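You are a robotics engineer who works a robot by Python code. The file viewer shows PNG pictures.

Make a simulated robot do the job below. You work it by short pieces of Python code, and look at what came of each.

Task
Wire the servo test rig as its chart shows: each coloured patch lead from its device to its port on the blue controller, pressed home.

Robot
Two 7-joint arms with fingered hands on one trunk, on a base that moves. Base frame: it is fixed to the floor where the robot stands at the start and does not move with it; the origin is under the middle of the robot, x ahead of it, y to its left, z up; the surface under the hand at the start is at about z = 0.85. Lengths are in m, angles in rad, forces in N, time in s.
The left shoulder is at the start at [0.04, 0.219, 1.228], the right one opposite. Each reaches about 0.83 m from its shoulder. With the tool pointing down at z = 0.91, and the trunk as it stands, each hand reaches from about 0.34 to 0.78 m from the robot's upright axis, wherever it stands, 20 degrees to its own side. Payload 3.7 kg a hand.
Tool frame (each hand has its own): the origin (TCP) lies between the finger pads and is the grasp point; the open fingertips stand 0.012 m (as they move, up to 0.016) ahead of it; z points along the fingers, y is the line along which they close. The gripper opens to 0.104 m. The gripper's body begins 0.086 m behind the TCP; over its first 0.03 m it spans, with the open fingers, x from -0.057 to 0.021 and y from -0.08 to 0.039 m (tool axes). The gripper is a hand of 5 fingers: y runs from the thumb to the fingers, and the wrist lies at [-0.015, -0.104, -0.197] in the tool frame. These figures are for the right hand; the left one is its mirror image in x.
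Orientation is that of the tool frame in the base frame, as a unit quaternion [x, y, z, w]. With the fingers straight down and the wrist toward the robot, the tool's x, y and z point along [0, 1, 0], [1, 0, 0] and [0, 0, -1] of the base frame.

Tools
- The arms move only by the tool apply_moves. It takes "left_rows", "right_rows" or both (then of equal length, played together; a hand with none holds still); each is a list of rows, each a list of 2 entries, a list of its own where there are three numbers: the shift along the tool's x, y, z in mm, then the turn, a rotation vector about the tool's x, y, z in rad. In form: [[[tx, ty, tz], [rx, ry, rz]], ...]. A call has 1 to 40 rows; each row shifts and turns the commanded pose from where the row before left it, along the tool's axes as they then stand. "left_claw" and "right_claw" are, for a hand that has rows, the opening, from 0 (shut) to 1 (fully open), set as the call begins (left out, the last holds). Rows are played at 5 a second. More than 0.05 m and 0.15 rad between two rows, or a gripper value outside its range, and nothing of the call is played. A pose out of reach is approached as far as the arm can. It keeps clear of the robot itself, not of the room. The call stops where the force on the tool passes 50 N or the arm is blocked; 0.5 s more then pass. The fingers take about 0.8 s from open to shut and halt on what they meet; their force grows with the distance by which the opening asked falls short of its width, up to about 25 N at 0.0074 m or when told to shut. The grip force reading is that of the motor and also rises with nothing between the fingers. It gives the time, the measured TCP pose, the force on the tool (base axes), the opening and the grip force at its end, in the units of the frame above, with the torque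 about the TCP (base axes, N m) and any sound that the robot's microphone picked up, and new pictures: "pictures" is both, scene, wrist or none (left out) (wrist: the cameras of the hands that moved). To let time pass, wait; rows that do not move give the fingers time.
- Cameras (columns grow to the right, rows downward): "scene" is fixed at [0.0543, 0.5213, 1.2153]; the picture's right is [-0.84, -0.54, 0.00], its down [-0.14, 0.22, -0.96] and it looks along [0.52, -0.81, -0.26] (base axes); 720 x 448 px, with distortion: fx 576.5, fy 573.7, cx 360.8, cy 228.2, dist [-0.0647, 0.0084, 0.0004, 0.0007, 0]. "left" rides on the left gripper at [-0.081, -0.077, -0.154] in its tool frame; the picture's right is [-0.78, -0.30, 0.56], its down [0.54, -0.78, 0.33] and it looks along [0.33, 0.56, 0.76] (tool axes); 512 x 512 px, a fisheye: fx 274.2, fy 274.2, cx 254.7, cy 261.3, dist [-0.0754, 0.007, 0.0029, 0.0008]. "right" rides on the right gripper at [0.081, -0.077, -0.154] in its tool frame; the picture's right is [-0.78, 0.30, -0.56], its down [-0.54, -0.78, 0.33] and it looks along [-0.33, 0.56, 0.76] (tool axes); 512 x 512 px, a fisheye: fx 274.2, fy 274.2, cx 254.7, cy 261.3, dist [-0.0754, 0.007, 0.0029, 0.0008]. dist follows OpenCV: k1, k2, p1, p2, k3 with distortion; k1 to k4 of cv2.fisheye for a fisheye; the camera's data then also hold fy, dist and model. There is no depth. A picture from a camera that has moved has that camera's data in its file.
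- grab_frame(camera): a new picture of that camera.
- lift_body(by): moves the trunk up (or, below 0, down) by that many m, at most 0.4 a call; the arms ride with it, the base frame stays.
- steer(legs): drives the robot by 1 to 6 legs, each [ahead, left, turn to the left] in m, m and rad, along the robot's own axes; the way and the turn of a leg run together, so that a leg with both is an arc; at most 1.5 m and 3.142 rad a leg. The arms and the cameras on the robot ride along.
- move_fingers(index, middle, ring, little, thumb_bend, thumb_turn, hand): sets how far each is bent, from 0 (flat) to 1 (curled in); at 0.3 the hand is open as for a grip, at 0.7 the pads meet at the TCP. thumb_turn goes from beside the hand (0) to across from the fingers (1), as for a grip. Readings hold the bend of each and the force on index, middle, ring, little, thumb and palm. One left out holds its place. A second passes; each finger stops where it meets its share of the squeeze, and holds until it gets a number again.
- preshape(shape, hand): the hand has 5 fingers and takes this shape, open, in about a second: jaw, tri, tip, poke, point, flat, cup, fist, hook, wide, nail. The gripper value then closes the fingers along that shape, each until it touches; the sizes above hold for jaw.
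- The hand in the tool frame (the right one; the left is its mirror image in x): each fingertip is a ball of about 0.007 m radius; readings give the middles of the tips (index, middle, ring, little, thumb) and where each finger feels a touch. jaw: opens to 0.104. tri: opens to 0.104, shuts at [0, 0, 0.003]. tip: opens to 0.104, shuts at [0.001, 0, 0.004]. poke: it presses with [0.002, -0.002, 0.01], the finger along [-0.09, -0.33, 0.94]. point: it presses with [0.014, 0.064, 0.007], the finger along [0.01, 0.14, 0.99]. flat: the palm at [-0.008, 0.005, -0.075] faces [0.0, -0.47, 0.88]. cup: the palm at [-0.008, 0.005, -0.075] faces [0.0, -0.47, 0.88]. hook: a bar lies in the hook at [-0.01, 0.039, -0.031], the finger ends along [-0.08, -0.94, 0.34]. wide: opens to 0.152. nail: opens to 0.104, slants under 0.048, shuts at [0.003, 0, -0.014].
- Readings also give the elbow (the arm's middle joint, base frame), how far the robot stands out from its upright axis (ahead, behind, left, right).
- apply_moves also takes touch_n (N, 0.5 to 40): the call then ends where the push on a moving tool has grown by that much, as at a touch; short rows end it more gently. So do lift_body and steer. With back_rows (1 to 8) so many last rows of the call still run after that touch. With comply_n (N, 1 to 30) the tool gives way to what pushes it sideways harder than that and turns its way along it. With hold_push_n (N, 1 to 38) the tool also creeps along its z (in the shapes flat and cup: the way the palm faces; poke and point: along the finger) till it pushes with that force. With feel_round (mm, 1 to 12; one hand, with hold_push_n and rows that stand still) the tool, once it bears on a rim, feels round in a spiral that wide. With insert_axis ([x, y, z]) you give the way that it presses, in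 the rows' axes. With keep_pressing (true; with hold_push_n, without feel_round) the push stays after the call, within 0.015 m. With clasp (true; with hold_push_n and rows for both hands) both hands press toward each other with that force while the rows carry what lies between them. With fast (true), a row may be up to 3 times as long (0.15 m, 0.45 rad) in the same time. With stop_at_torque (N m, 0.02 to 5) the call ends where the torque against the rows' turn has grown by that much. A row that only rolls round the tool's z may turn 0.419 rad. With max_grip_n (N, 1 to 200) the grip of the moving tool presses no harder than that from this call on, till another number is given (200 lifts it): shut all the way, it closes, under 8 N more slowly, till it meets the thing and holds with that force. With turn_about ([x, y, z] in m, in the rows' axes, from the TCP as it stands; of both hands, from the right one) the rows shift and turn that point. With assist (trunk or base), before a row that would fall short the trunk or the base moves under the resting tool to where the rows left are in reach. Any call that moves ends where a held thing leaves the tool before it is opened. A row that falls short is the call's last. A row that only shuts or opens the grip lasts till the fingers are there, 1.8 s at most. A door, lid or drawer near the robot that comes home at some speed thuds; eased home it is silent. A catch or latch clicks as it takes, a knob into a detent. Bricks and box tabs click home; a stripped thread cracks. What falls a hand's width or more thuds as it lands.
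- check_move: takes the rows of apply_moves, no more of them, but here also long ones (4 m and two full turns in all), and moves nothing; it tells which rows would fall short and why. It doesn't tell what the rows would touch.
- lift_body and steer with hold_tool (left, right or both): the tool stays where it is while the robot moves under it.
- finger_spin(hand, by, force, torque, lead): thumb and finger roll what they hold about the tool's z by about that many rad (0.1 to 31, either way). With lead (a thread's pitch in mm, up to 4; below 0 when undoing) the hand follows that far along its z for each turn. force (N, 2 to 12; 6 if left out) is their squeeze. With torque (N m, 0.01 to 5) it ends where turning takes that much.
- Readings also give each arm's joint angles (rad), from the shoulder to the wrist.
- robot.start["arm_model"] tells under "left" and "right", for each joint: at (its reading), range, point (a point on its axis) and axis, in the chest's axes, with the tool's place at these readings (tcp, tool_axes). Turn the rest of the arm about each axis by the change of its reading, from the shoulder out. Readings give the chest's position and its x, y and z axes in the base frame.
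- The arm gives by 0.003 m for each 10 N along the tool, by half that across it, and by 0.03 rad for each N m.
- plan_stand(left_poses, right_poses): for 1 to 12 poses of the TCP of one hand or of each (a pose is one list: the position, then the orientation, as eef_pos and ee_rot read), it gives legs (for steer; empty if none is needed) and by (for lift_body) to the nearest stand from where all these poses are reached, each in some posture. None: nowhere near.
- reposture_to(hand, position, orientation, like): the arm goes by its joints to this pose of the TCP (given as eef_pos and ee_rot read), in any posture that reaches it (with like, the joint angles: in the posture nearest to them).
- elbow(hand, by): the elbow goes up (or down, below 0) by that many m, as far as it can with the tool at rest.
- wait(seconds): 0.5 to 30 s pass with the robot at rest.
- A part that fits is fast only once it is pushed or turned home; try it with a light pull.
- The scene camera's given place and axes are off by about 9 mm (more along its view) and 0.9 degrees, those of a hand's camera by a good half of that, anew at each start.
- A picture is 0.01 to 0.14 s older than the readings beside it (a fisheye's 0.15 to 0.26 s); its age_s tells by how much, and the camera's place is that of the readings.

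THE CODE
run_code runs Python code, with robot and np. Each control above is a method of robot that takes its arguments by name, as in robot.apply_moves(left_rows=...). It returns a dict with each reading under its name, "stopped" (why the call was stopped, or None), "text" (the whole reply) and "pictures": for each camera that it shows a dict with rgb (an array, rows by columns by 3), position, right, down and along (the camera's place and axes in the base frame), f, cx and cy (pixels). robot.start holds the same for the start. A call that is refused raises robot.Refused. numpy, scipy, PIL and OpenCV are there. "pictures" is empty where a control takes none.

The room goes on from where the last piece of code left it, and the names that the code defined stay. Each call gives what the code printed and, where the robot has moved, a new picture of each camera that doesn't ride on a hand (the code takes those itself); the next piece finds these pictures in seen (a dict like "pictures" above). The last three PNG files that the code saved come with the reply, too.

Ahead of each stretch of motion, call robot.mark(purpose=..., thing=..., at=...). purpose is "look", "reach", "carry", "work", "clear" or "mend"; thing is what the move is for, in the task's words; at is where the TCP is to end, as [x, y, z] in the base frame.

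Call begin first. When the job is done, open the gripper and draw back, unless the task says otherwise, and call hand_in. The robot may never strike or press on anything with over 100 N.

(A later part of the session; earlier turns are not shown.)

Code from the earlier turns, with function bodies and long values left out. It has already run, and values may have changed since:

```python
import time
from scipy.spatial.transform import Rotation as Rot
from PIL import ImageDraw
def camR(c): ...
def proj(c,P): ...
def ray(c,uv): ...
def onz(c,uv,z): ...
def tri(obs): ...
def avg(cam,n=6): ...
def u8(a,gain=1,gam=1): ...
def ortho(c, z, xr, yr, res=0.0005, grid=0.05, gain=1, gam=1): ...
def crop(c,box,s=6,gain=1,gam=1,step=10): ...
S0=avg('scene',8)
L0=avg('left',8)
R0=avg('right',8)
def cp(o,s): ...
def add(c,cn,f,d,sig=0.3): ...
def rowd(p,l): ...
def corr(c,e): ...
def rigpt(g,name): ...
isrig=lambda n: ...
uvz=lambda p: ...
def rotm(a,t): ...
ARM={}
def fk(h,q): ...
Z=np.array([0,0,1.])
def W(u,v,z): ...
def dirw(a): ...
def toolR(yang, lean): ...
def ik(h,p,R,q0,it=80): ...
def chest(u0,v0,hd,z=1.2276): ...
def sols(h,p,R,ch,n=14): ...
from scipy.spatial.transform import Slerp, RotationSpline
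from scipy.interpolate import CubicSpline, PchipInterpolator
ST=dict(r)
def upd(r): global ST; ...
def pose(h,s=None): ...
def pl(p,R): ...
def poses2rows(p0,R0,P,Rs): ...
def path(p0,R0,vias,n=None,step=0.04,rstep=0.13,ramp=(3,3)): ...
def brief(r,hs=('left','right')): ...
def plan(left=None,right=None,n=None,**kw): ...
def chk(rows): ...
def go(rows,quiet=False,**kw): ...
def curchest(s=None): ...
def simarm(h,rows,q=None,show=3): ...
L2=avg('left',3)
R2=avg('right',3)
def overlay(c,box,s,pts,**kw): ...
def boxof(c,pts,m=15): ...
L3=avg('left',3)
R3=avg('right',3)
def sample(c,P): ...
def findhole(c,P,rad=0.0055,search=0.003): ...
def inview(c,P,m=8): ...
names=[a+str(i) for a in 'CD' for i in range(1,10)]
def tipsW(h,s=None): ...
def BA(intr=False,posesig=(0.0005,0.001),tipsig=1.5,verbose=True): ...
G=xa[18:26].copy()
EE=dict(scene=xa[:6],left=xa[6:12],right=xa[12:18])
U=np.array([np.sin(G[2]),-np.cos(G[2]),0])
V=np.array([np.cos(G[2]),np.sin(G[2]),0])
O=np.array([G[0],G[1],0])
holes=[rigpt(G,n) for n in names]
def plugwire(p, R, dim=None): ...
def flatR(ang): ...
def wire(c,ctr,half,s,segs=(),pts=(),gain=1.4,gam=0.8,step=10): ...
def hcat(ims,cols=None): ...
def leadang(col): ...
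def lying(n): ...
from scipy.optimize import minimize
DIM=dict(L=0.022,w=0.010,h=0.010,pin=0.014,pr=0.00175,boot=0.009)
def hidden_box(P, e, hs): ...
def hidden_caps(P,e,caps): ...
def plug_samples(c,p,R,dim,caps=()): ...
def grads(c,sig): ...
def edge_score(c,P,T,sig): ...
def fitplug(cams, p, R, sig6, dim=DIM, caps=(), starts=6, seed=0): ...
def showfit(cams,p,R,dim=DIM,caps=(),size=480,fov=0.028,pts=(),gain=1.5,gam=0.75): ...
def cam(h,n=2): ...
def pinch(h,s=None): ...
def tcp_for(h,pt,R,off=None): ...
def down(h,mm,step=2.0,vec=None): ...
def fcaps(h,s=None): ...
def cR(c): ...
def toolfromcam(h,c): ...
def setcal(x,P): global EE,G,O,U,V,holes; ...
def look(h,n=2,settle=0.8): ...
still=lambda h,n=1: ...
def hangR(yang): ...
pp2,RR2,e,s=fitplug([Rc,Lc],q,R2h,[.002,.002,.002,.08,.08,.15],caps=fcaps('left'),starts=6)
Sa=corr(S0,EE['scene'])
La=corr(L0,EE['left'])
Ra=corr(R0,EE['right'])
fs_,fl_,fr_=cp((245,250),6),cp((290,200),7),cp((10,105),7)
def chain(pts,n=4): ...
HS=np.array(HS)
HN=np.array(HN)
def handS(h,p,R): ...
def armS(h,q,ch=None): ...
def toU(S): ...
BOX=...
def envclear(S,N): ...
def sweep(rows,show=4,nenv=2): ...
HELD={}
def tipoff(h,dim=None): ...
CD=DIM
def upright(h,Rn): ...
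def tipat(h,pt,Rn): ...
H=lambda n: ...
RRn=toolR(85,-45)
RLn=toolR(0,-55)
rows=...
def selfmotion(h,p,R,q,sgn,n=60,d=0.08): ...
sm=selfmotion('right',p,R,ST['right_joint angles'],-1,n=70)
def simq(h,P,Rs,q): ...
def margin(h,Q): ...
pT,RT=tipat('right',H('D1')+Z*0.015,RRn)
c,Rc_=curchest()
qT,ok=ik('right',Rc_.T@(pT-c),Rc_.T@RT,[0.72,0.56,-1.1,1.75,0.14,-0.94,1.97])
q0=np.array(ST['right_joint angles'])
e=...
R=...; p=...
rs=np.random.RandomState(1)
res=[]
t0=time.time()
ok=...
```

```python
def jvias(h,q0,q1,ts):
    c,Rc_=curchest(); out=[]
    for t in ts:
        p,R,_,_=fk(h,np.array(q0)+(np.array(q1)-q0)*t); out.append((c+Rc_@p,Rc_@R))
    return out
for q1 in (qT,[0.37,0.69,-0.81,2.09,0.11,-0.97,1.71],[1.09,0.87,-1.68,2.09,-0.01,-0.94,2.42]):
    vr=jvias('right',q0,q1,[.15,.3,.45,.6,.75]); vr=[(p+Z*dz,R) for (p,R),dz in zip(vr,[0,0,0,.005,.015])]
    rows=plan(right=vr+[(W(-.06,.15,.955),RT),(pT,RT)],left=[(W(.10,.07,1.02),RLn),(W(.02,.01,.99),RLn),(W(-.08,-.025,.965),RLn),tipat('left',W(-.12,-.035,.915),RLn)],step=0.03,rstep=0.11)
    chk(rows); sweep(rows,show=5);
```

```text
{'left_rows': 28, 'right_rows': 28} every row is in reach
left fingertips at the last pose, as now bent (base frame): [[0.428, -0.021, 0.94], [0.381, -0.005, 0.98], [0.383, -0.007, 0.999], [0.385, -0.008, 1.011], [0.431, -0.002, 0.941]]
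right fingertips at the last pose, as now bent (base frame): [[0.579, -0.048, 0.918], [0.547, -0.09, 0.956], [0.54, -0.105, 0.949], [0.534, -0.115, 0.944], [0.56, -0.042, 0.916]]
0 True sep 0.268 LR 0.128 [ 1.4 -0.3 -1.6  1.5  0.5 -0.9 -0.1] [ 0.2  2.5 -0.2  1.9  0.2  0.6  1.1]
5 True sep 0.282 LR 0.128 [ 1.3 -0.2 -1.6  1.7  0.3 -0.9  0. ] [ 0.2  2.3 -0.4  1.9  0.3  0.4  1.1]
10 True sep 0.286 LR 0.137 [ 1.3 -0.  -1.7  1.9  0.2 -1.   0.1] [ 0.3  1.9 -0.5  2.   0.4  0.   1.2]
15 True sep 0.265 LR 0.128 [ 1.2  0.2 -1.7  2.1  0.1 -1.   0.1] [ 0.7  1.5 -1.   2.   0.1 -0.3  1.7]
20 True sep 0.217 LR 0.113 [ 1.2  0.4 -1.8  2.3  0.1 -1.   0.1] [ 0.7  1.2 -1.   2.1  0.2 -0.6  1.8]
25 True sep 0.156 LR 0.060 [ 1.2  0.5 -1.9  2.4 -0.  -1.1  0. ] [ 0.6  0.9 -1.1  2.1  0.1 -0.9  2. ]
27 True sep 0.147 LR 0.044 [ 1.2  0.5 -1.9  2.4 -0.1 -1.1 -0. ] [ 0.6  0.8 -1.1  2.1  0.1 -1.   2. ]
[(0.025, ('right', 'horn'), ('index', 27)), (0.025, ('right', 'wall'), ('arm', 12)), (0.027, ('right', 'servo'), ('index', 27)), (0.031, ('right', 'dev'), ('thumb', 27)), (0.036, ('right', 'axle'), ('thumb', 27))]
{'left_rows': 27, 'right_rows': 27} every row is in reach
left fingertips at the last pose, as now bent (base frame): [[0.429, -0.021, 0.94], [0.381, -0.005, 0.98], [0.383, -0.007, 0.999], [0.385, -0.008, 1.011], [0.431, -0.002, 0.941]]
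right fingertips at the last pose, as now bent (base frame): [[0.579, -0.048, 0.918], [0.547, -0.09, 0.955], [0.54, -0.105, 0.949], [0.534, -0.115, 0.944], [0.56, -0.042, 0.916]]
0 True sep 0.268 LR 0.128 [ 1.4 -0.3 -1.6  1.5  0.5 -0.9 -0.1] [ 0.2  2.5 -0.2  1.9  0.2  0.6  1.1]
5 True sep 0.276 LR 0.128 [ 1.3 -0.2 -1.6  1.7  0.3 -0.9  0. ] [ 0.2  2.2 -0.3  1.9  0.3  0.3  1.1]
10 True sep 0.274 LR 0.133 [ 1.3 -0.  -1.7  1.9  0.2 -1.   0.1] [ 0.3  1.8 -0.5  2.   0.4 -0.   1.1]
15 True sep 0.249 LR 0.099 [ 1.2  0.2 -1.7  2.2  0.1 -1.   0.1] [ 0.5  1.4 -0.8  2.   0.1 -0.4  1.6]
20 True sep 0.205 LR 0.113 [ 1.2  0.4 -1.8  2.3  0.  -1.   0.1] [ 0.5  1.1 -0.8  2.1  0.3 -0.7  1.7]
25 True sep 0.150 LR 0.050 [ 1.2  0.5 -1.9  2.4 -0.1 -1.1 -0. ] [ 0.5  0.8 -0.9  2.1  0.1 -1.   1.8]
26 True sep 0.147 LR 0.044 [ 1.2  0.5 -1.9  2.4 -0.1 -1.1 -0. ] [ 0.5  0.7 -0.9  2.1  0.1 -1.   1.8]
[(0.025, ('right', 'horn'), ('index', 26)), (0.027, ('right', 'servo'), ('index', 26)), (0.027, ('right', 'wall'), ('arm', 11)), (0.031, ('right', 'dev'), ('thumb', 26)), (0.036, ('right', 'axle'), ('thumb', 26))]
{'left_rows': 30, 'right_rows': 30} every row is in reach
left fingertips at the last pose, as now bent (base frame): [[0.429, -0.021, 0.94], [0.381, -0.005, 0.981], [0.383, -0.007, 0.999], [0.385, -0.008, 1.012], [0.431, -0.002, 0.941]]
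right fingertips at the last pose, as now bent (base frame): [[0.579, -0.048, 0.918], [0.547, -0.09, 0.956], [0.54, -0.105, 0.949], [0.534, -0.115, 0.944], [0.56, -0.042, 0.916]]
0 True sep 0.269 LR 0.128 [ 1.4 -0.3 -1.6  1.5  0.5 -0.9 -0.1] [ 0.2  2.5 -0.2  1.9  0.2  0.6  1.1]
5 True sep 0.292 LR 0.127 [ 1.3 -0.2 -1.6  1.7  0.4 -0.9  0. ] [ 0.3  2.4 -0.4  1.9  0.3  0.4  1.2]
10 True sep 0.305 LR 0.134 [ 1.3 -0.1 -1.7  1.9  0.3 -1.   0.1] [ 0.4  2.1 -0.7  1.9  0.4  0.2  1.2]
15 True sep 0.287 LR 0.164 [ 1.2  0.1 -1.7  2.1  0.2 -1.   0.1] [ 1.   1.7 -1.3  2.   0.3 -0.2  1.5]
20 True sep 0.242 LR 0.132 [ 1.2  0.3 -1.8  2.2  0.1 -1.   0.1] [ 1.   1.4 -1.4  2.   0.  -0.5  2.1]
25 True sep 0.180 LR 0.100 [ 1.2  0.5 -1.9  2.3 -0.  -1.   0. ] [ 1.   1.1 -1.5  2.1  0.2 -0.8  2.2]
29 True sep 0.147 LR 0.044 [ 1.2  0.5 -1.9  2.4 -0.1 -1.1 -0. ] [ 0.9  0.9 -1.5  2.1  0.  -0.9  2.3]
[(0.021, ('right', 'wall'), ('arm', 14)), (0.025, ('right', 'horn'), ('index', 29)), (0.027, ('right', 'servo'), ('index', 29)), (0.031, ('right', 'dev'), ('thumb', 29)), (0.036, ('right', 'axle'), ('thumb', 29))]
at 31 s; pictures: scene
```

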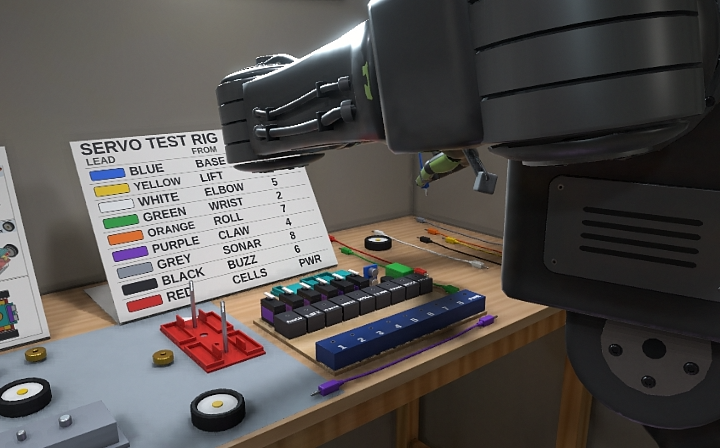

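```python
def plan2(keys,step=0.035,rstep=0.12,ramp=(3,3)):
    # keys: {hand:[(p,R),...]} of equal length, played in step
    hs=list(keys); P={h:np.array([pose(h)[0]]+[v[0] for v in keys[h]]) for h in hs}; Rs={h:Rot.from_matrix([pose(h)[1]]+[v[1] for v in keys[h]]) for h in hs}
    dist=lambda p,r:np.maximum(np.linalg.norm(np.diff(p,axis=0),axis=1)/step,(r[:-1].inv()*r[1:]).magnitude()/rstep)
    s=np.r_[0,np.cumsum(np.maximum(np.max([dist(P[h],Rs[h]) for h in hs],0),1e-3))]
    fp={h:PchipInterpolator(s,toU(P[h])) for h in hs}; fq={h:(RotationSpline(s,Rs[h]) if len(s)>2 else Slerp(s,Rs[h])) for h in hs}
    ss=np.linspace(0,s[-1],400); ss[-1]=s[-1]; L=np.r_[0,np.cumsum(np.max([dist(fp[h](ss),fq[h](ss)) for h in hs],0)+1e-9)]
    prof=lambda n:np.minimum(1,np.minimum((np.arange(n)+1)/(ramp[0]+1),(n-np.arange(n))/(ramp[1]+1)))
    n=1
    while prof(n).sum()<L[-1]: n+=1
    w=np.cumsum(prof(n)); sk=np.clip(np.interp(w/w[-1]*L[-1],L,ss),0,s[-1])
    return {h+'_rows':poses2rows(*pose(h),[W(*a) for a in fp[h](sk)],fq[h](sk).as_matrix()) for h in hs}
q1=[0.37,0.69,-0.81,2.09,0.11,-0.97,1.71]
vr=jvias('right',q0,q1,[.15,.3,.45,.6,.75]); vr=[(p+Z*dz,R) for (p,R),dz in zip(vr,[0,0,0,.005,.015])]
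pL,RLu=tipat('left',W(-.12,-.035,.915),RLn)
vl=[(W(.14,.105,1.055),RLn),(W(.135,.10,1.05),RLn),(W(.10,.085,1.03),RLn),(W(.045,.06,1.005),RLn),(W(-.02,.025,.98),RLu),(W(-.08,-.005,.96),RLu),(pL,RLu)]
rows=plan2(dict(right=vr+[(W(-.06,.145,.955),RT),(pT,RT)],left=vl),step=0.03,rstep=0.11)
chk(rows); sweep(rows,show=3);
```

```text
{'right_rows': 27, 'left_rows': 27} every row is in reach
left fingertips at the last pose, as now bent (base frame): [[0.429, -0.021, 0.94], [0.381, -0.005, 0.981], [0.383, -0.007, 0.999], [0.385, -0.008, 1.011], [0.431, -0.002, 0.941]]
right fingertips at the last pose, as now bent (base frame): [[0.579, -0.049, 0.918], [0.547, -0.091, 0.956], [0.54, -0.105, 0.949], [0.534, -0.115, 0.944], [0.56, -0.043, 0.916]]
0 True sep 0.265 LR 0.129 [ 0.2  2.5 -0.2  1.9  0.2  0.6  1.1] [ 1.4 -0.3 -1.6  1.5  0.5 -0.9 -0.1]
3 True sep 0.240 LR 0.130 [ 0.2  2.4 -0.3  1.9  0.2  0.5  1.1] [ 1.4 -0.3 -1.6  1.4  0.5 -0.9 -0.1]
6 True sep 0.207 LR 0.107 [ 0.2  2.2 -0.4  1.9  0.3  0.3  1.1] [ 1.4 -0.3 -1.6  1.5  0.5 -0.9 -0.1]
9 True sep 0.183 LR 0.062 [ 0.2  1.9 -0.4  1.9  0.4  0.   1.1] [ 1.4 -0.3 -1.6  1.5  0.4 -0.9 -0. ]
12 True sep 0.180 LR 0.044 [ 0.5  1.6 -0.7  2.   0.2 -0.2  1.3] [ 1.3 -0.1 -1.6  1.7  0.4 -0.9  0. ]
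15 True sep 0.185 LR 0.043 [ 0.5  1.4 -0.8  2.   0.1 -0.4  1.6] [ 1.3  0.  -1.7  1.9  0.3 -1.   0. ]
18 True sep 0.180 LR 0.065 [ 0.5  1.2 -0.8  2.1  0.2 -0.6  1.7] [ 1.3  0.1 -1.8  2.1  0.2 -1.1 -0. ]
21 True sep 0.157 LR 0.080 [ 0.5  1.  -0.8  2.1  0.3 -0.8  1.7] [ 1.3  0.3 -1.9  2.2  0.1 -1.1 -0. ]
24 True sep 0.146 LR 0.053 [ 0.5  0.8 -0.9  2.1  0.2 -0.9  1.8] [ 1.2  0.4 -1.9  2.3 -0.  -1.1  0. ]
26 True sep 0.147 LR 0.044 [ 0.5  0.7 -0.9  2.1  0.1 -1.   1.8] [ 1.2  0.5 -1.9  2.4 -0.1 -1.1  0. ]
[(0.025, ('right', 'horn'), ('index', 26)), (0.027, ('right', 'servo'), ('index', 26)), (0.027, ('right', 'wall'), ('arm', 11)), (0.031, ('right', 'dev'), ('thumb', 26)), (0.036, ('right', 'axle'), ('thumb', 26))]
at 31 s; pictures: scene
```

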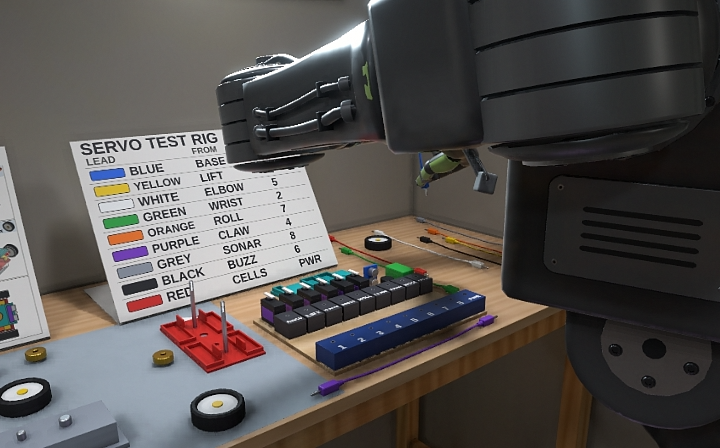

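```python
robot.mark(purpose='carry',thing='blue patch lead to BASE',at=list(map(float,pT)))
r=go(rows,right_claw=0.0,left_claw=0.0,max_grip_n=200)
Lc=look('left',2); Rc=look('right',2,0); Sc=look('scene',2,0)
crop(Lc,(100,100,512,512),2,gain=1.4,gam=0.8,step=20).save('a.png')
crop(Rc,(0,60,400,512),2,gain=1.4,gam=0.8,step=20).save('b.png')
crop(Sc,(220,180,440,380),4,gain=1.4,gam=0.8,step=20).save('c.png')
```

```text
t 37.7 stopped: None
  > left_touch: [[-0.0007, 0.0039, 0.0036], -, -, -, [0.0053, -0.0065, 0.0018]]
  > right_touch: [[0.002, 0.0042, 0.0039], -, -, -, [0.0009, -0.0059, 0.0039]]
  > left joints allow a turn about the tool's z of: [1.92, -2.967]
  > right joints allow a turn about the tool's z of: [1.92, -5.934]
  right uvz [-0.1242  0.1087  0.9203] F [-0.2  0.7 -0.3] T [ 0.    0.   -0.02] open 0.0081 grip 11.3 ff [10.6, 0.0, 0.0, 0.0, 10.6, 0.0] 
     q [0.356, 0.677, -0.782, 2.098, 0.117, -0.979, 1.689] elbow [ 0.281 -0.125  0.991] tips [0.002, 0.009, 0.0039] [0.0011, -0.0114, 0.0007]
  left uvz [-0.1172 -0.0356  0.9458] F [0.8 0.7 0. ] T [-0.01 -0.    0.  ] open 0.0013 grip 25.2 ff [24.9, 0.0, 0.1, 0.0, 24.9, 0.1] 
     q [1.161, 0.475, -1.881, 2.36, -0.042, -1.091, -0.056] elbow [-0.488 -0.186  1.104] tips [-0.0026, 0.0064, 0.0046] [0.0079, -0.0095, 0.0017]
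at 38 s; pictures: scene, a.png, b.png, c.png
```

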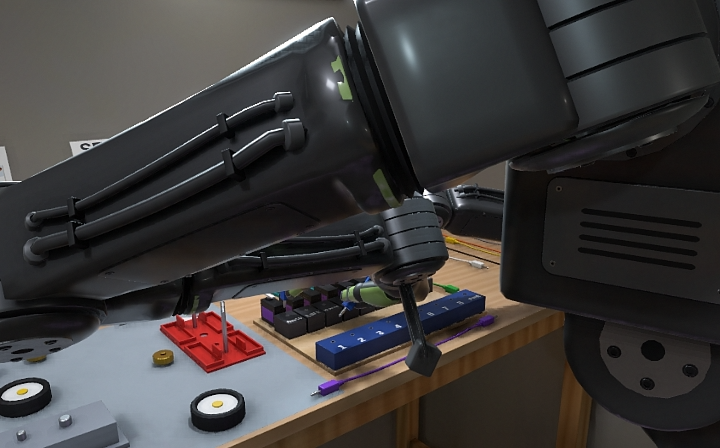

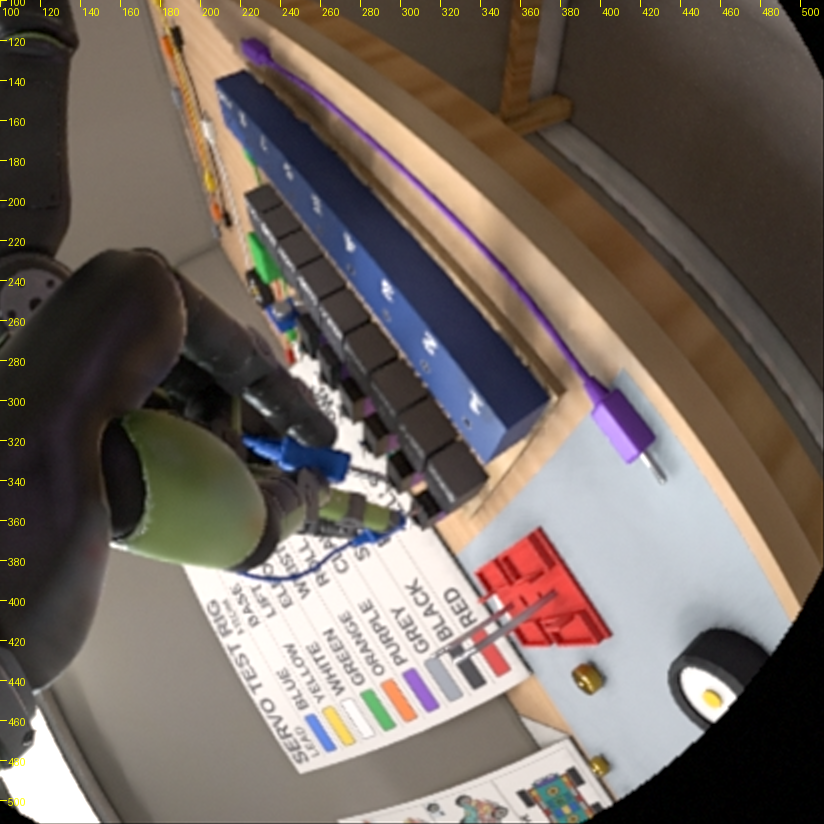

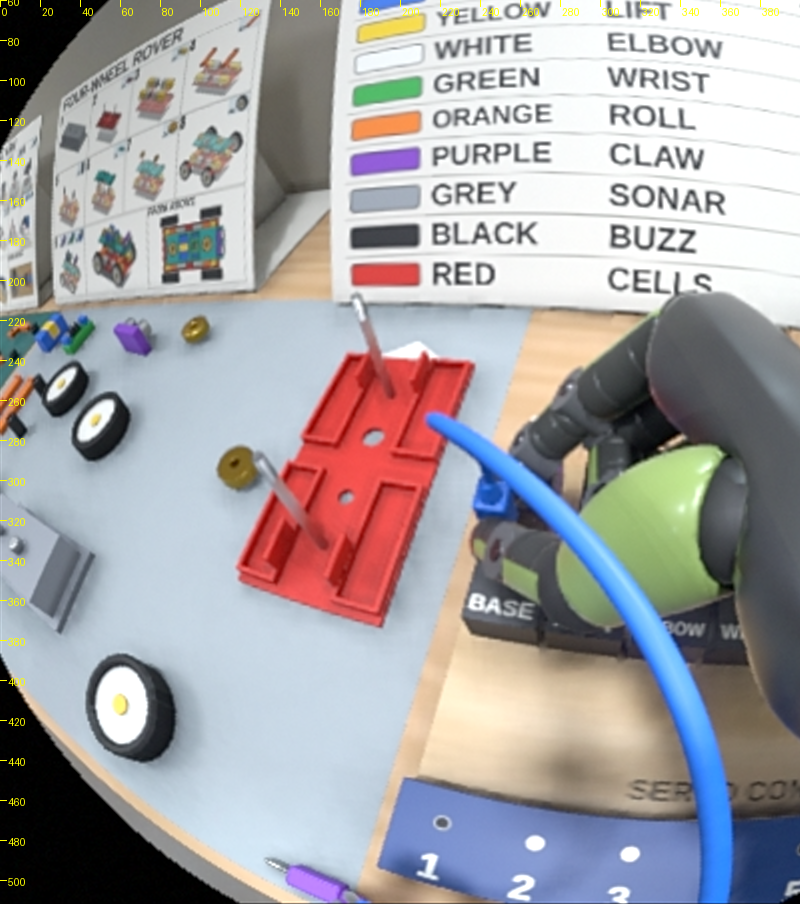

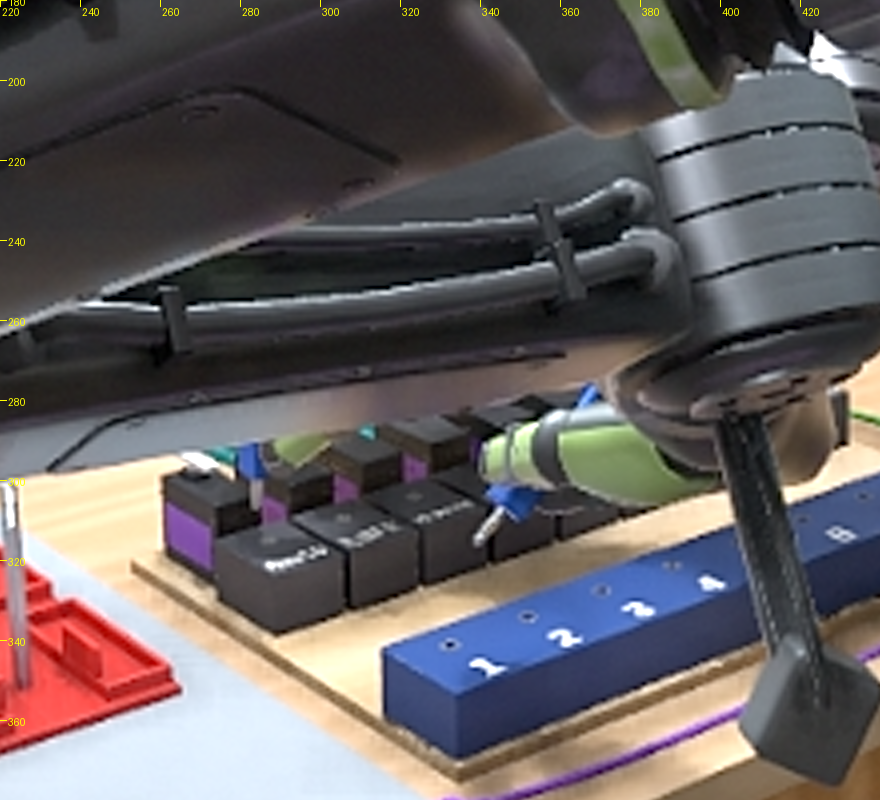

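```python
r=go(still('left',3),left_claw=0.0,max_grip_n=10)
Lc=look('left',2); Rc=look('right',2,0); Sc=look('scene',3,0)
caps=fcaps('left')+fcaps('right')
def held(h): p,R=pose(h); return p+R@HELD[h][0],R@HELD[h][1]
pr,Rr=held('right'); pr,Rr,e,s=fitplug([Rc,Lc,Sc],pr,Rr,[.002,.002,.002,.1,.1,.15],caps=caps,starts=8); print(e,s,uvz(pr),np.array([U,V,Z])@Rr[:,2],'tip',uvz(pr+Rr[:,2]*.025))
hcat(showfit([Rc,Lc,Sc],pr,Rr,caps=caps,size=520,fov=0.03,pts=list(tipsW('right')[[0,4]])+holes)).save('a.png')
pl_,Rl=held('left')
hcat(showfit([Lc,Sc],pl_,Rl,caps=caps,size=520,fov=0.03,pts=list(tipsW('left')[[0,4]])+holes)).save('b.png')
```

```text
t 38.8 stopped: None
  > left_mean force: [0.06, -0.15, -0.21]
  > left_touch: [[-0.0012, 0.0043, 0.0042], -, -, -, [-0.0008, -0.0068, 0.0032]]
  > right_mean force: [0.07, -0.09, 0.0]
  > right_touch: [[0.0019, 0.0044, 0.0043], -, -, -, [0.0016, -0.0062, 0.0039]]
  > left joints allow a turn about the tool's z of: [1.92, -2.967]
  left uvz [-0.1172 -0.0357  0.9458] F [ 0.3 -0.3 -0.3] T [-0.   -0.02 -0.02] open 0.0024 grip 10.5 ff [12.4, 0.0, 0.0, 0.0, 12.3, 0.0] 
     q [1.161, 0.475, -1.881, 2.36, -0.042, -1.091, -0.056] elbow [-0.488 -0.186  1.104] tips [-0.0006, 0.0082, 0.0049] [-0.0001, -0.012, 0.0029]
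[-0.0023 -0.0034  0.0014 -0.0838 -0.0704 -0.0783] -288.82200144542924 [-0.1283  0.1116  0.9158] [-0.0732 -0.0811 -0.994 ] tip [-0.1301  0.1095  0.8909]
at 39 s; pictures: scene, a.png, b.png
```

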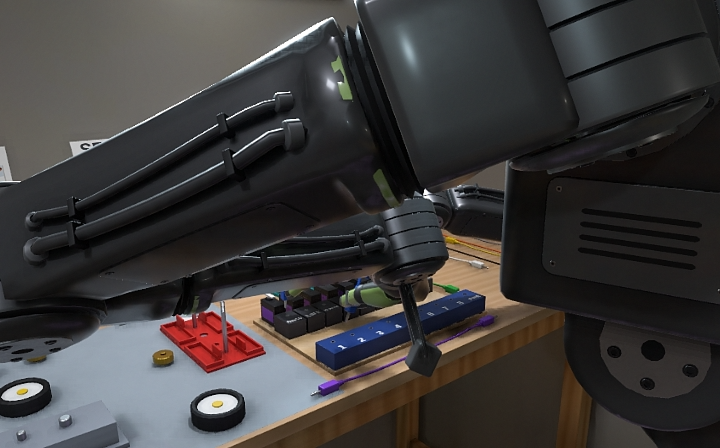

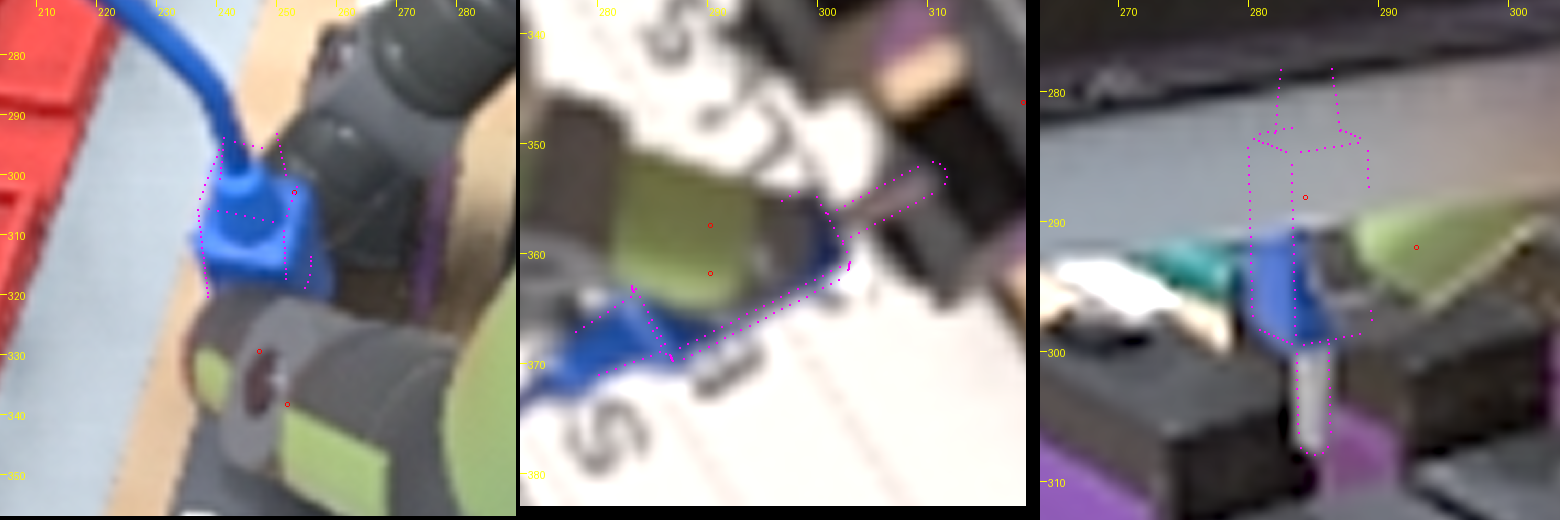

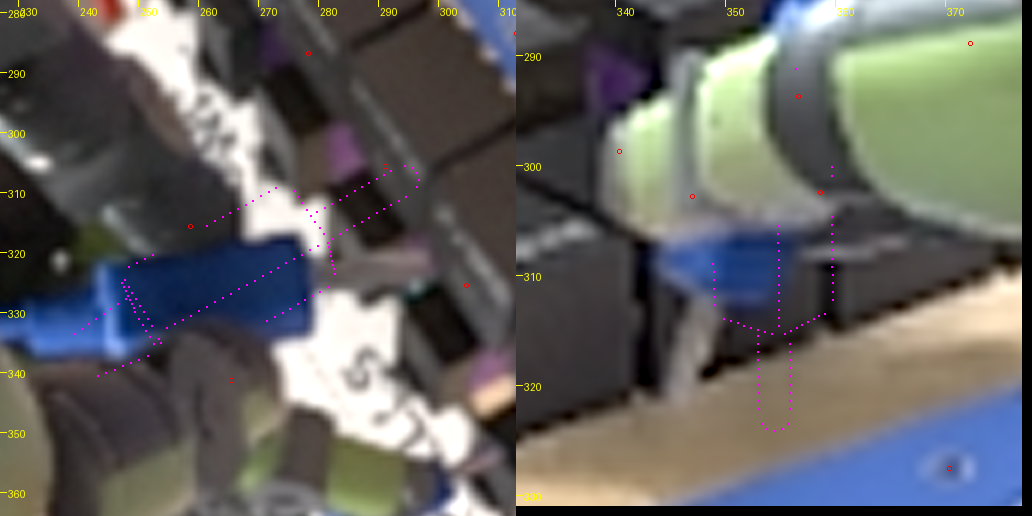

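```python
RD=dict(cw=.146,cf=-.0272,cb=.0134,bw=.015,bf=.0815,bb=.1215,zb=.854,ro=.0033,rho=.001)
def rigboxes(d=None):
    d=d or RD; zt=G[5]
    B=[((0,(d['cf']+d['cb'])/2,(zt+d['zb'])/2),(d['cw'],(d['cb']-d['cf'])/2,(zt-d['zb'])/2))]
    for i in range(9): B.append((((i-4)*G[3],(d['bf']+d['bb'])/2,(zt+d['zb'])/2),(d['bw'],(d['bb']-d['bf'])/2,(zt-d['zb'])/2)))
    return [(np.array(a),np.array(b)) for a,b in B]
OCC=[(np.array([(i-4)*.0321,.142,.87]),np.array([.007,.014,.017])) for i in range(6)]+[(np.array([.128,.148,.87]),np.array([.0135,.022,.015]))]
def rig_samples(c,d=None,caps=(),near=None,rad=0.13,ds=0.002,keep=None):
    d=d or RD; B=rigboxes(d); e0=uvz(c['position']); rho=d['rho']; I3=np.eye(3); P=[];T=[];Wt=[]
    for bi,(cc,hs) in enumerate(B):
        e=e0-cc
        for k in range(3):
            i,j=[a for a in range(3) if a!=k]
            for si in(-1,1):
                for sj in(-1,1):
                    if j==2 and sj==-1: continue
                    fi=si*e[i]>hs[i]; fj=sj*e[j]>hs[j]
                    if not(fi or fj): continue
                    b=I3[i]*si*(hs[i]-rho)+I3[j]*sj*(hs[j]-rho); dg=(I3[i]*si+I3[j]*sj)/2**.5
                    if fi and fj: n=dg; w=0.6
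                    else: n=np.cross(I3[k],e-b); n/=np.linalg.norm(n); n*=np.sign(n@dg); w=1
                    m=int({0:(140 if bi==0 else 13),1:18,2:11}[k]*0.002/ds)
                    if bi==0 and k==0: w*=0.5
                    if bi>0 and i==0: w*=0.5
                    for t in np.linspace(-hs[k]+0.002,hs[k]-0.002,m): P.append(cc+b+rho*n+I3[k]*t); T.append(I3[k]); Wt.append(w)
    for n in names:
        hc=uvz(H(n)); ro=d['ro']+(0.001 if n[1]=='9' else 0)
        for a in np.arange(12)*np.pi/6: P.append(hc+ro*np.array([np.cos(a),np.sin(a),0])+[0,0,0.0001]); T.append([-np.sin(a),np.cos(a),0]); Wt.append(1.0)
    P=np.array(P);T=np.array(T);Wt=np.array(Wt); M=np.stack([U,V,Z]); Pw=O+P@M; Tw=T@M
    if keep is None:
        keep=np.ones(len(P),bool)
        for cc,hs in B+OCC: keep&=~hidden_box(P-cc,e0-cc,hs-0.0005)
        if len(caps): keep&=~hidden_caps(Pw,c['position'],caps)
        uv=proj(c,Pw); hh,ww=c['rgb'].shape[:2]; keep&=(uv>5).all(1)&(uv[:,0]<ww-5)&(uv[:,1]<hh-5)
        if c['model']=='fisheye': keep&=np.hypot(uv[:,0]-c['cx'],uv[:,1]-c['cy'])<265
        if near is not None: keep&=np.linalg.norm(Pw-near,axis=1)<rad
    return Pw[keep],Tw[keep],Wt[keep],keep
def handcaps(h,pR=None,own=False):
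    p,R=pR or pose(h); S=handS(h,p,R); m=np.ones(len(S),bool)
    if own: m=(HN!='cam')&(HN!='wrist')
    return [(s[:3],s[3]) for s in S[m]]
def capsfor(cn): return handcaps('left',own=cn=='left')+handcaps('right',own=cn=='right')
def fitcam(c,caps=(),near=None,rad=0.13,sig=(0.0012,0.003),d=None):
    grads(c,1.5);grads(c,0.7); P,T,Wt,_=rig_samples(c,d,caps,near,rad); sg=np.repeat(sig,3); x=np.zeros(6)
    if len(P)<20: return c,x,0
    for s in(1.5,0.7):
        o=minimize(lambda x:-(edge_score(corr(c,x*sg),P,T,s)*Wt).sum()*0.5+(x**2).sum()*0.5,x,method='BFGS',options=dict(eps=0.02,maxiter=40,gtol=0.05)); x=o.x
    return corr(c,x*sg),x*sg,len(P)
def showrig(c,ctr,half,s,caps=(),gain=1.5):
    im=wire(c,ctr,half,s,gain=gain,gam=0.75); uv=proj(c,ctr); b=np.array([int(uv[0]-half),int(uv[1]-half)]); d=ImageDraw.Draw(im)
    for x,y in (proj(c,rig_samples(c,None,caps)[0])-b)*s: d.rectangle([x-1,y-1,x,y],fill=(255,0,255))
    return im
t=time.time()
VW=[(corr(S0,EE['scene']),()),(corr(L0,EE['left']),()),(corr(L2,EE['left']),()),(corr(R0,EE['right']),()),(corr(R2,EE['right']),()),(corr(L3,EE['left']),()),(corr(R3,EE['right']),()),(Lc,capsfor('left')),(Rc,capsfor('right'))]
ks=['cw','cf','cb','bw','bf','bb','ro']
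for it in range(3):
    fit=[fitcam(c,cp_) for c,cp_ in VW]; keeps=[rig_samples(f[0],None,v[1])[3] for f,v in zip(fit,VW)]
    for k in ks:
        ds=np.arange(-4,5)*0.0003; sc=[]
        for dd in ds:
            d=dict(RD); d[k]+=dd; tot=0
            for f,kp in zip(fit,keeps):
                try: P,T,Wt,_=rig_samples(f[0],d,keep=kp); tot+=(edge_score(f[0],P,T,0.7)*Wt).sum()
                except IndexError: tot=-1e9
            sc.append(tot)
        i=int(np.argmax(sc)); o=0
        if 0<i<8 and min(sc[i-1],sc[i+1])>0: o=0.5*(sc[i-1]-sc[i+1])/(sc[i-1]-2*sc[i]+sc[i+1])
        RD[k]+=ds[i]+o*0.0003
    print({k:round(RD[k],5) for k in ks})
for f in fit: print(f[1],f[2])
print(time.time()-t)
showrig(fit[-2][0],H('C2')+V*0.05,100,5,capsfor('left')).save('a.png'); showrig(fit[-1][0],H('C2')+V*0.06,110,4,capsfor('right'),1.2).save('b.png')
```

```text
{'cw': np.float64(0.14605), 'cf': np.float64(-0.02748), 'cb': np.float64(0.01345), 'bw': np.float64(0.0138), 'bf': np.float64(0.08236), 'bb': np.float64(0.1214), 'ro': np.float64(0.0021)}
{'cw': np.float64(0.14604), 'cf': np.float64(-0.02725), 'cb': np.float64(0.01368), 'bw': np.float64(0.01396), 'bf': np.float64(0.08267), 'bb': np.float64(0.1218), 'ro': np.float64(0.00207)}
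{'cw': np.float64(0.14593), 'cf': np.float64(-0.0271), 'cb': np.float64(0.01374), 'bw': np.float64(0.01398), 'bf': np.float64(0.08357), 'bb': np.float64(0.12209), 'ro': np.float64(0.00209)}
[ 0.0004 -0.0008  0.0009 -0.001  -0.0002  0.0004] 1341
[ 0.0004  0.0004  0.0003 -0.0021  0.0001  0.0004] 1392
[ 0.0005  0.      0.0001 -0.0005  0.0004 -0.0003] 1345
[-0.0004 -0.0005  0.0007 -0.0007 -0.0002 -0.0002] 1367
[-0.0005 -0.0006 -0.0004  0.0005 -0.003   0.0004] 1381
[-0.0001 -0.0006  0.0003  0.0011  0.0006 -0.0001] 1236
[-0.0001 -0.0002  0.001  -0.0014  0.0001 -0.0005] 125
[ 0.0003 -0.0002  0.0001 -0.0002  0.0017  0.0001] 1341
[-0.0017 -0.0003  0.0024 -0.0007 -0.0032  0.0015] 350
101.259929895401
at 39 s; pictures: a.png, b.png
```

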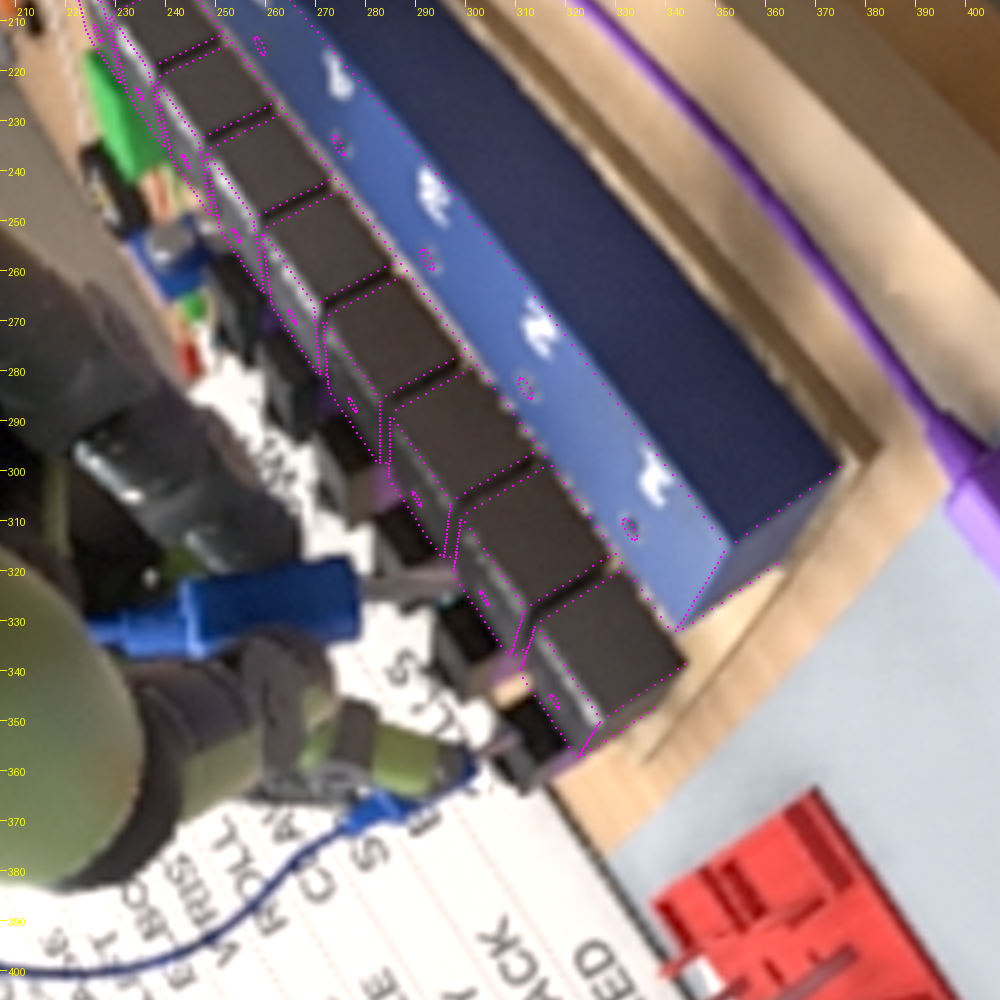

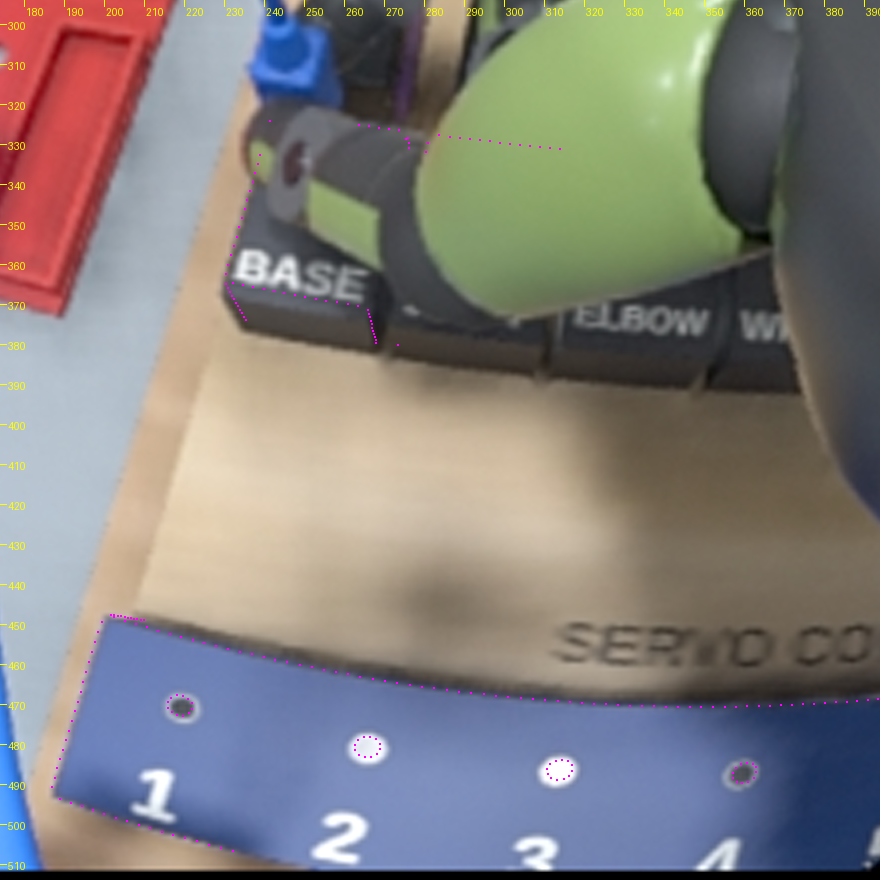

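```python
RD.update(bf=0.0814,bw=0.0144,bb=0.1218,ro=0.0021)
from matplotlib.path import Path as MPath
```

```text
Traceback (most recent call last):
  File "code39", line 3, in <module>
    from matplotlib.path import Path as MPath
ModuleNotFoundError: No module named 'matplotlib'
at 39 s; pictures: none, as the robot has not moved
```

```python
ims=[]
for c,h in((Lc,'left'),(Rc,'right')):
    box=(130,210,330,410) if h=='left' else (200,200,400,400)
    im=crop(c,box,4,gain=1.5,gam=0.75); d=ImageDraw.Draw(im)
    for s,n in zip(handS(h,*pose(h)),HN):
        if n in('index','thumb','middle'):
            q=(proj(c,s[:3])-box[:2])*4; rr=s[3]/np.linalg.norm(s[:3]-c['position'])*274*4; d.ellipse([q[0]-rr,q[1]-rr,q[0]+rr,q[1]+rr],outline=dict(index=(255,0,0),thumb=(255,255,0),middle=(0,255,255))[n])
    ims.append(im)
hcat(ims).save('a.png')
```

```text
at 39 s; pictures: a.png
```

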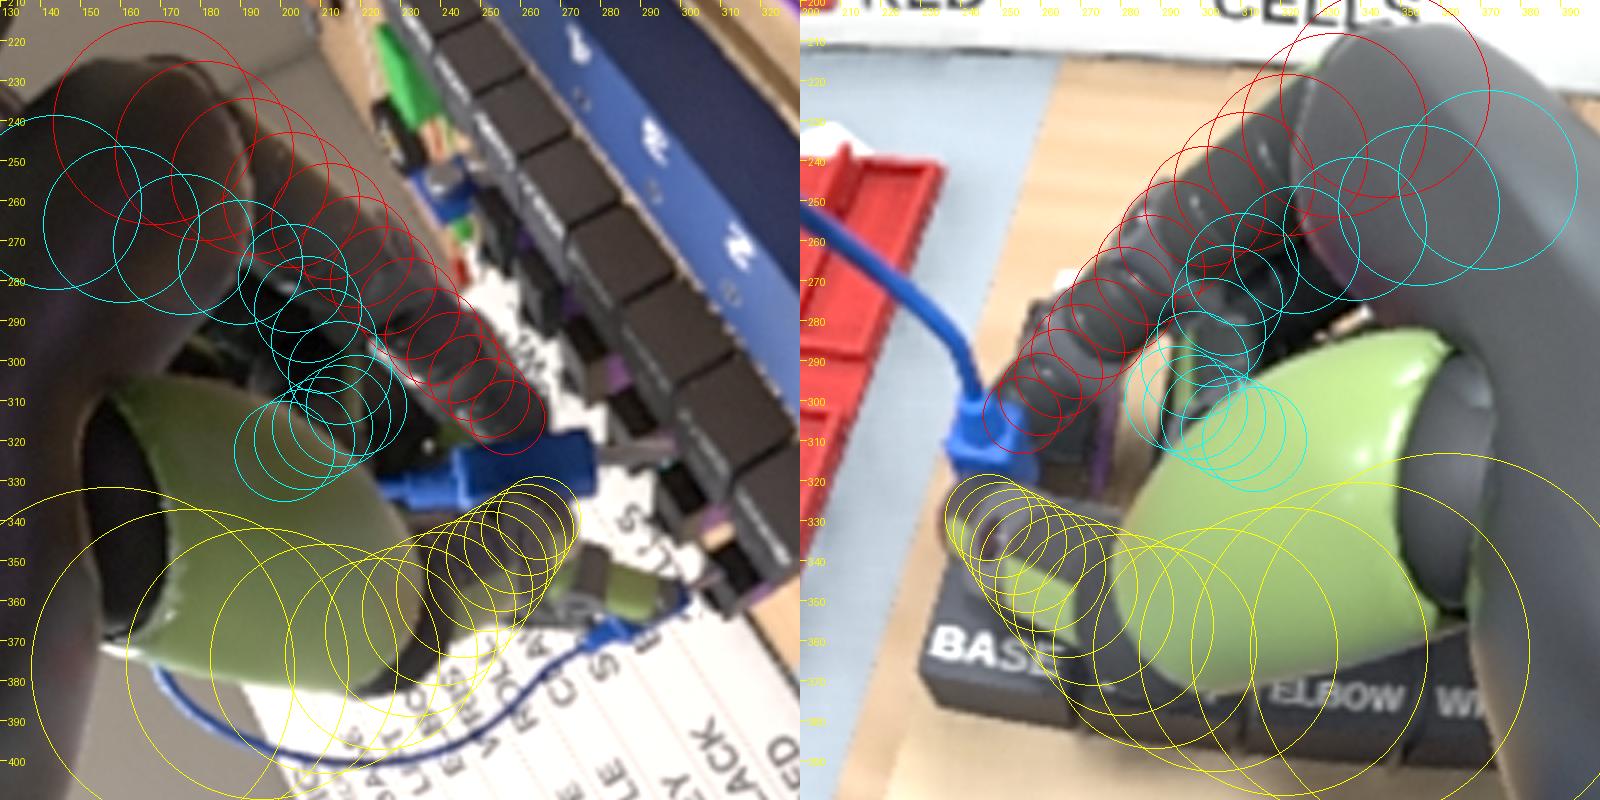

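```python
HS[HN=='thumb']=np.array(chain([(0,-.0105,.003,.007),(0,-.018,-.016,.0085),(0,-.027,-.043,.011),(0,-.022,-.08,.018)]))
def armcaps(h): return [(s[:3],s[3]*0.9) for s in armS(h,np.array(ST[h+'_joint angles']))]
def views(near,which=('right','left','scene'),rad=0.15,n=2):
    cs={h:look(h,n+(h=='scene'),0.8 if i==0 else 0) for i,h in enumerate(which)}; out={}
    for h,c in cs.items():
        cp_=capsfor(h)+(armcaps('left') if h=='scene' else [])
        if h=='scene': f=dict(c); f.update({k:SCAL[k] for k in('position','right','down','along')})
        else:
            f,e,m=fitcam(c,cp_,near,rad); print('  cam',h,np.round(e*1000,1),m)
        f['caps']=cp_; f['name']=h; f['unfit']=c; out[h]=f
    return out
SCAL=fitcam(corr(S0,EE['scene']),sig=(0.002,0.003))[0]
_ps=plug_samples
def plug_samples(c,p,R,dim,caps=()):
    if caps is None or (len(caps)==0 and 'caps' in c): caps=[(a,b*0.9) for a,b in c['caps']]
    return _ps(c,p,R,dim,caps)
def toolrig(vw,h):
    # tool pose of hand h as its own rig-tied camera gives it
    c=vw[h]; u=c['unfit']; p,R=u['tool']; D=cR(c)@cR(u).T; return c['position']+D@(p-u['position']),D@R
def measure(h,vw,hole,use=None,sig=(.002,.002,.002,.1,.1,.15),starts=8,save='a.png',init=None):
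    p,R=toolrig(vw,h); p0,R0=init or (p+R@HELD[h][0],R@HELD[h][1]); cams=[vw[k] for k in (use or vw)]
    q,Rq,e,s=fitplug(cams,p0,R0,sig,CD,starts=starts); HELD[h]=(R.T@(q-p),R.T@Rq)
    tip=q+Rq[:,2]*(CD['L']/2+CD['pin']); M=np.stack([U,V,Z])
    print(h,'plug: change',np.round(e[:3]*1000,1),np.round(np.degrees(e[3:]),1),'score %.0f'%s,'| axis',np.round(M@Rq[:,2],3),'| tip-hole mm',np.round(M@(tip-H(hole))*1000,1),'| in tool',np.round(HELD[h][0]*1000,1),np.round(HELD[h][1][:,2],2))
    if save: hcat(showfit(list(vw.values()),q,Rq,CD,size=500,fov=0.032,pts=holes)).save(save)
    return q,Rq,tip
vw=views(H('D1'))
q,Rq,tip=measure('right',vw,'D1',init=(pr,Rr))
```

```text
cam right [-1.9 -1.1  1.2  1.1 -1.1  1.1] 389
  cam left [0.2 0.  0.4 1.4 2.5 0.8] 716
right plug: change [-0.8  1.3  0.2] [4.5 4.  5.1] score -246 | axis [ 0.003 -0.008 -1.   ] | tip-hole mm [-0.6  1.7 10.9] | in tool [1.5 0.4 5.4] [-0.69 -0.09  0.72]
at 39 s; pictures: a.png
```

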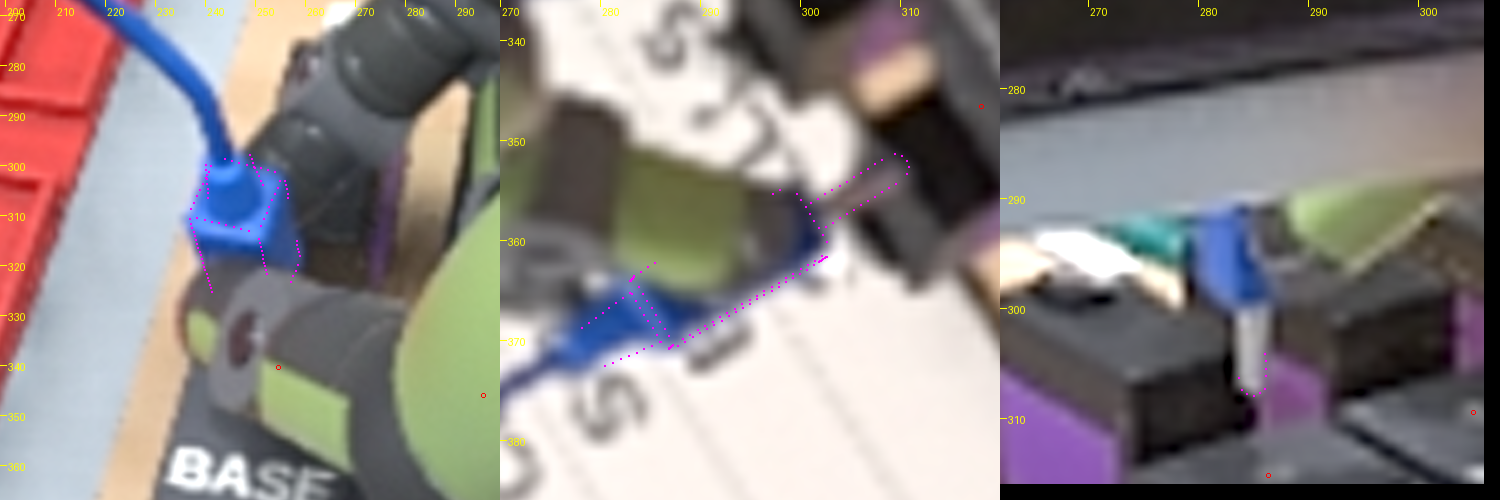

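```python
def armcaps(h): return []
vw['scene']['caps']=handcaps('right')
q,Rq,tip=measure('right',vw,'D1',init=(q,Rq),starts=14,sig=(.002,.002,.002,.12,.12,.25))
p,e=tri([(vw['left'],(309.3,353.6)),(vw['scene'],(284.7,306.8))]); print(np.stack([U,V,Z])@(p-H('D1'))*1000,e)
for k in vw: print(k,np.stack([U,V,Z])@(tip-vw[k]['position']))
```

```text
right plug: change [-1.9  0.1 -1.3] [-22.6  -7.7 -13.9] score -325 | axis [-0.13  -0.389 -0.912] | tip-hole mm [-5.9 -7.6 14.4] | in tool [3.8 0.5 5.9] [-0.54 -0.47  0.7 ]
[-1.4761  1.1303 13.2781] [array([ 0.2, -0. ]), array([ 0.1, -0.1])]
right [-0.0471  0.0788 -0.1772]
left [ 0.0469  0.3108 -0.0671]
scene [ 0.3932  0.646  -0.322 ]
at 39 s; pictures: a.png
```

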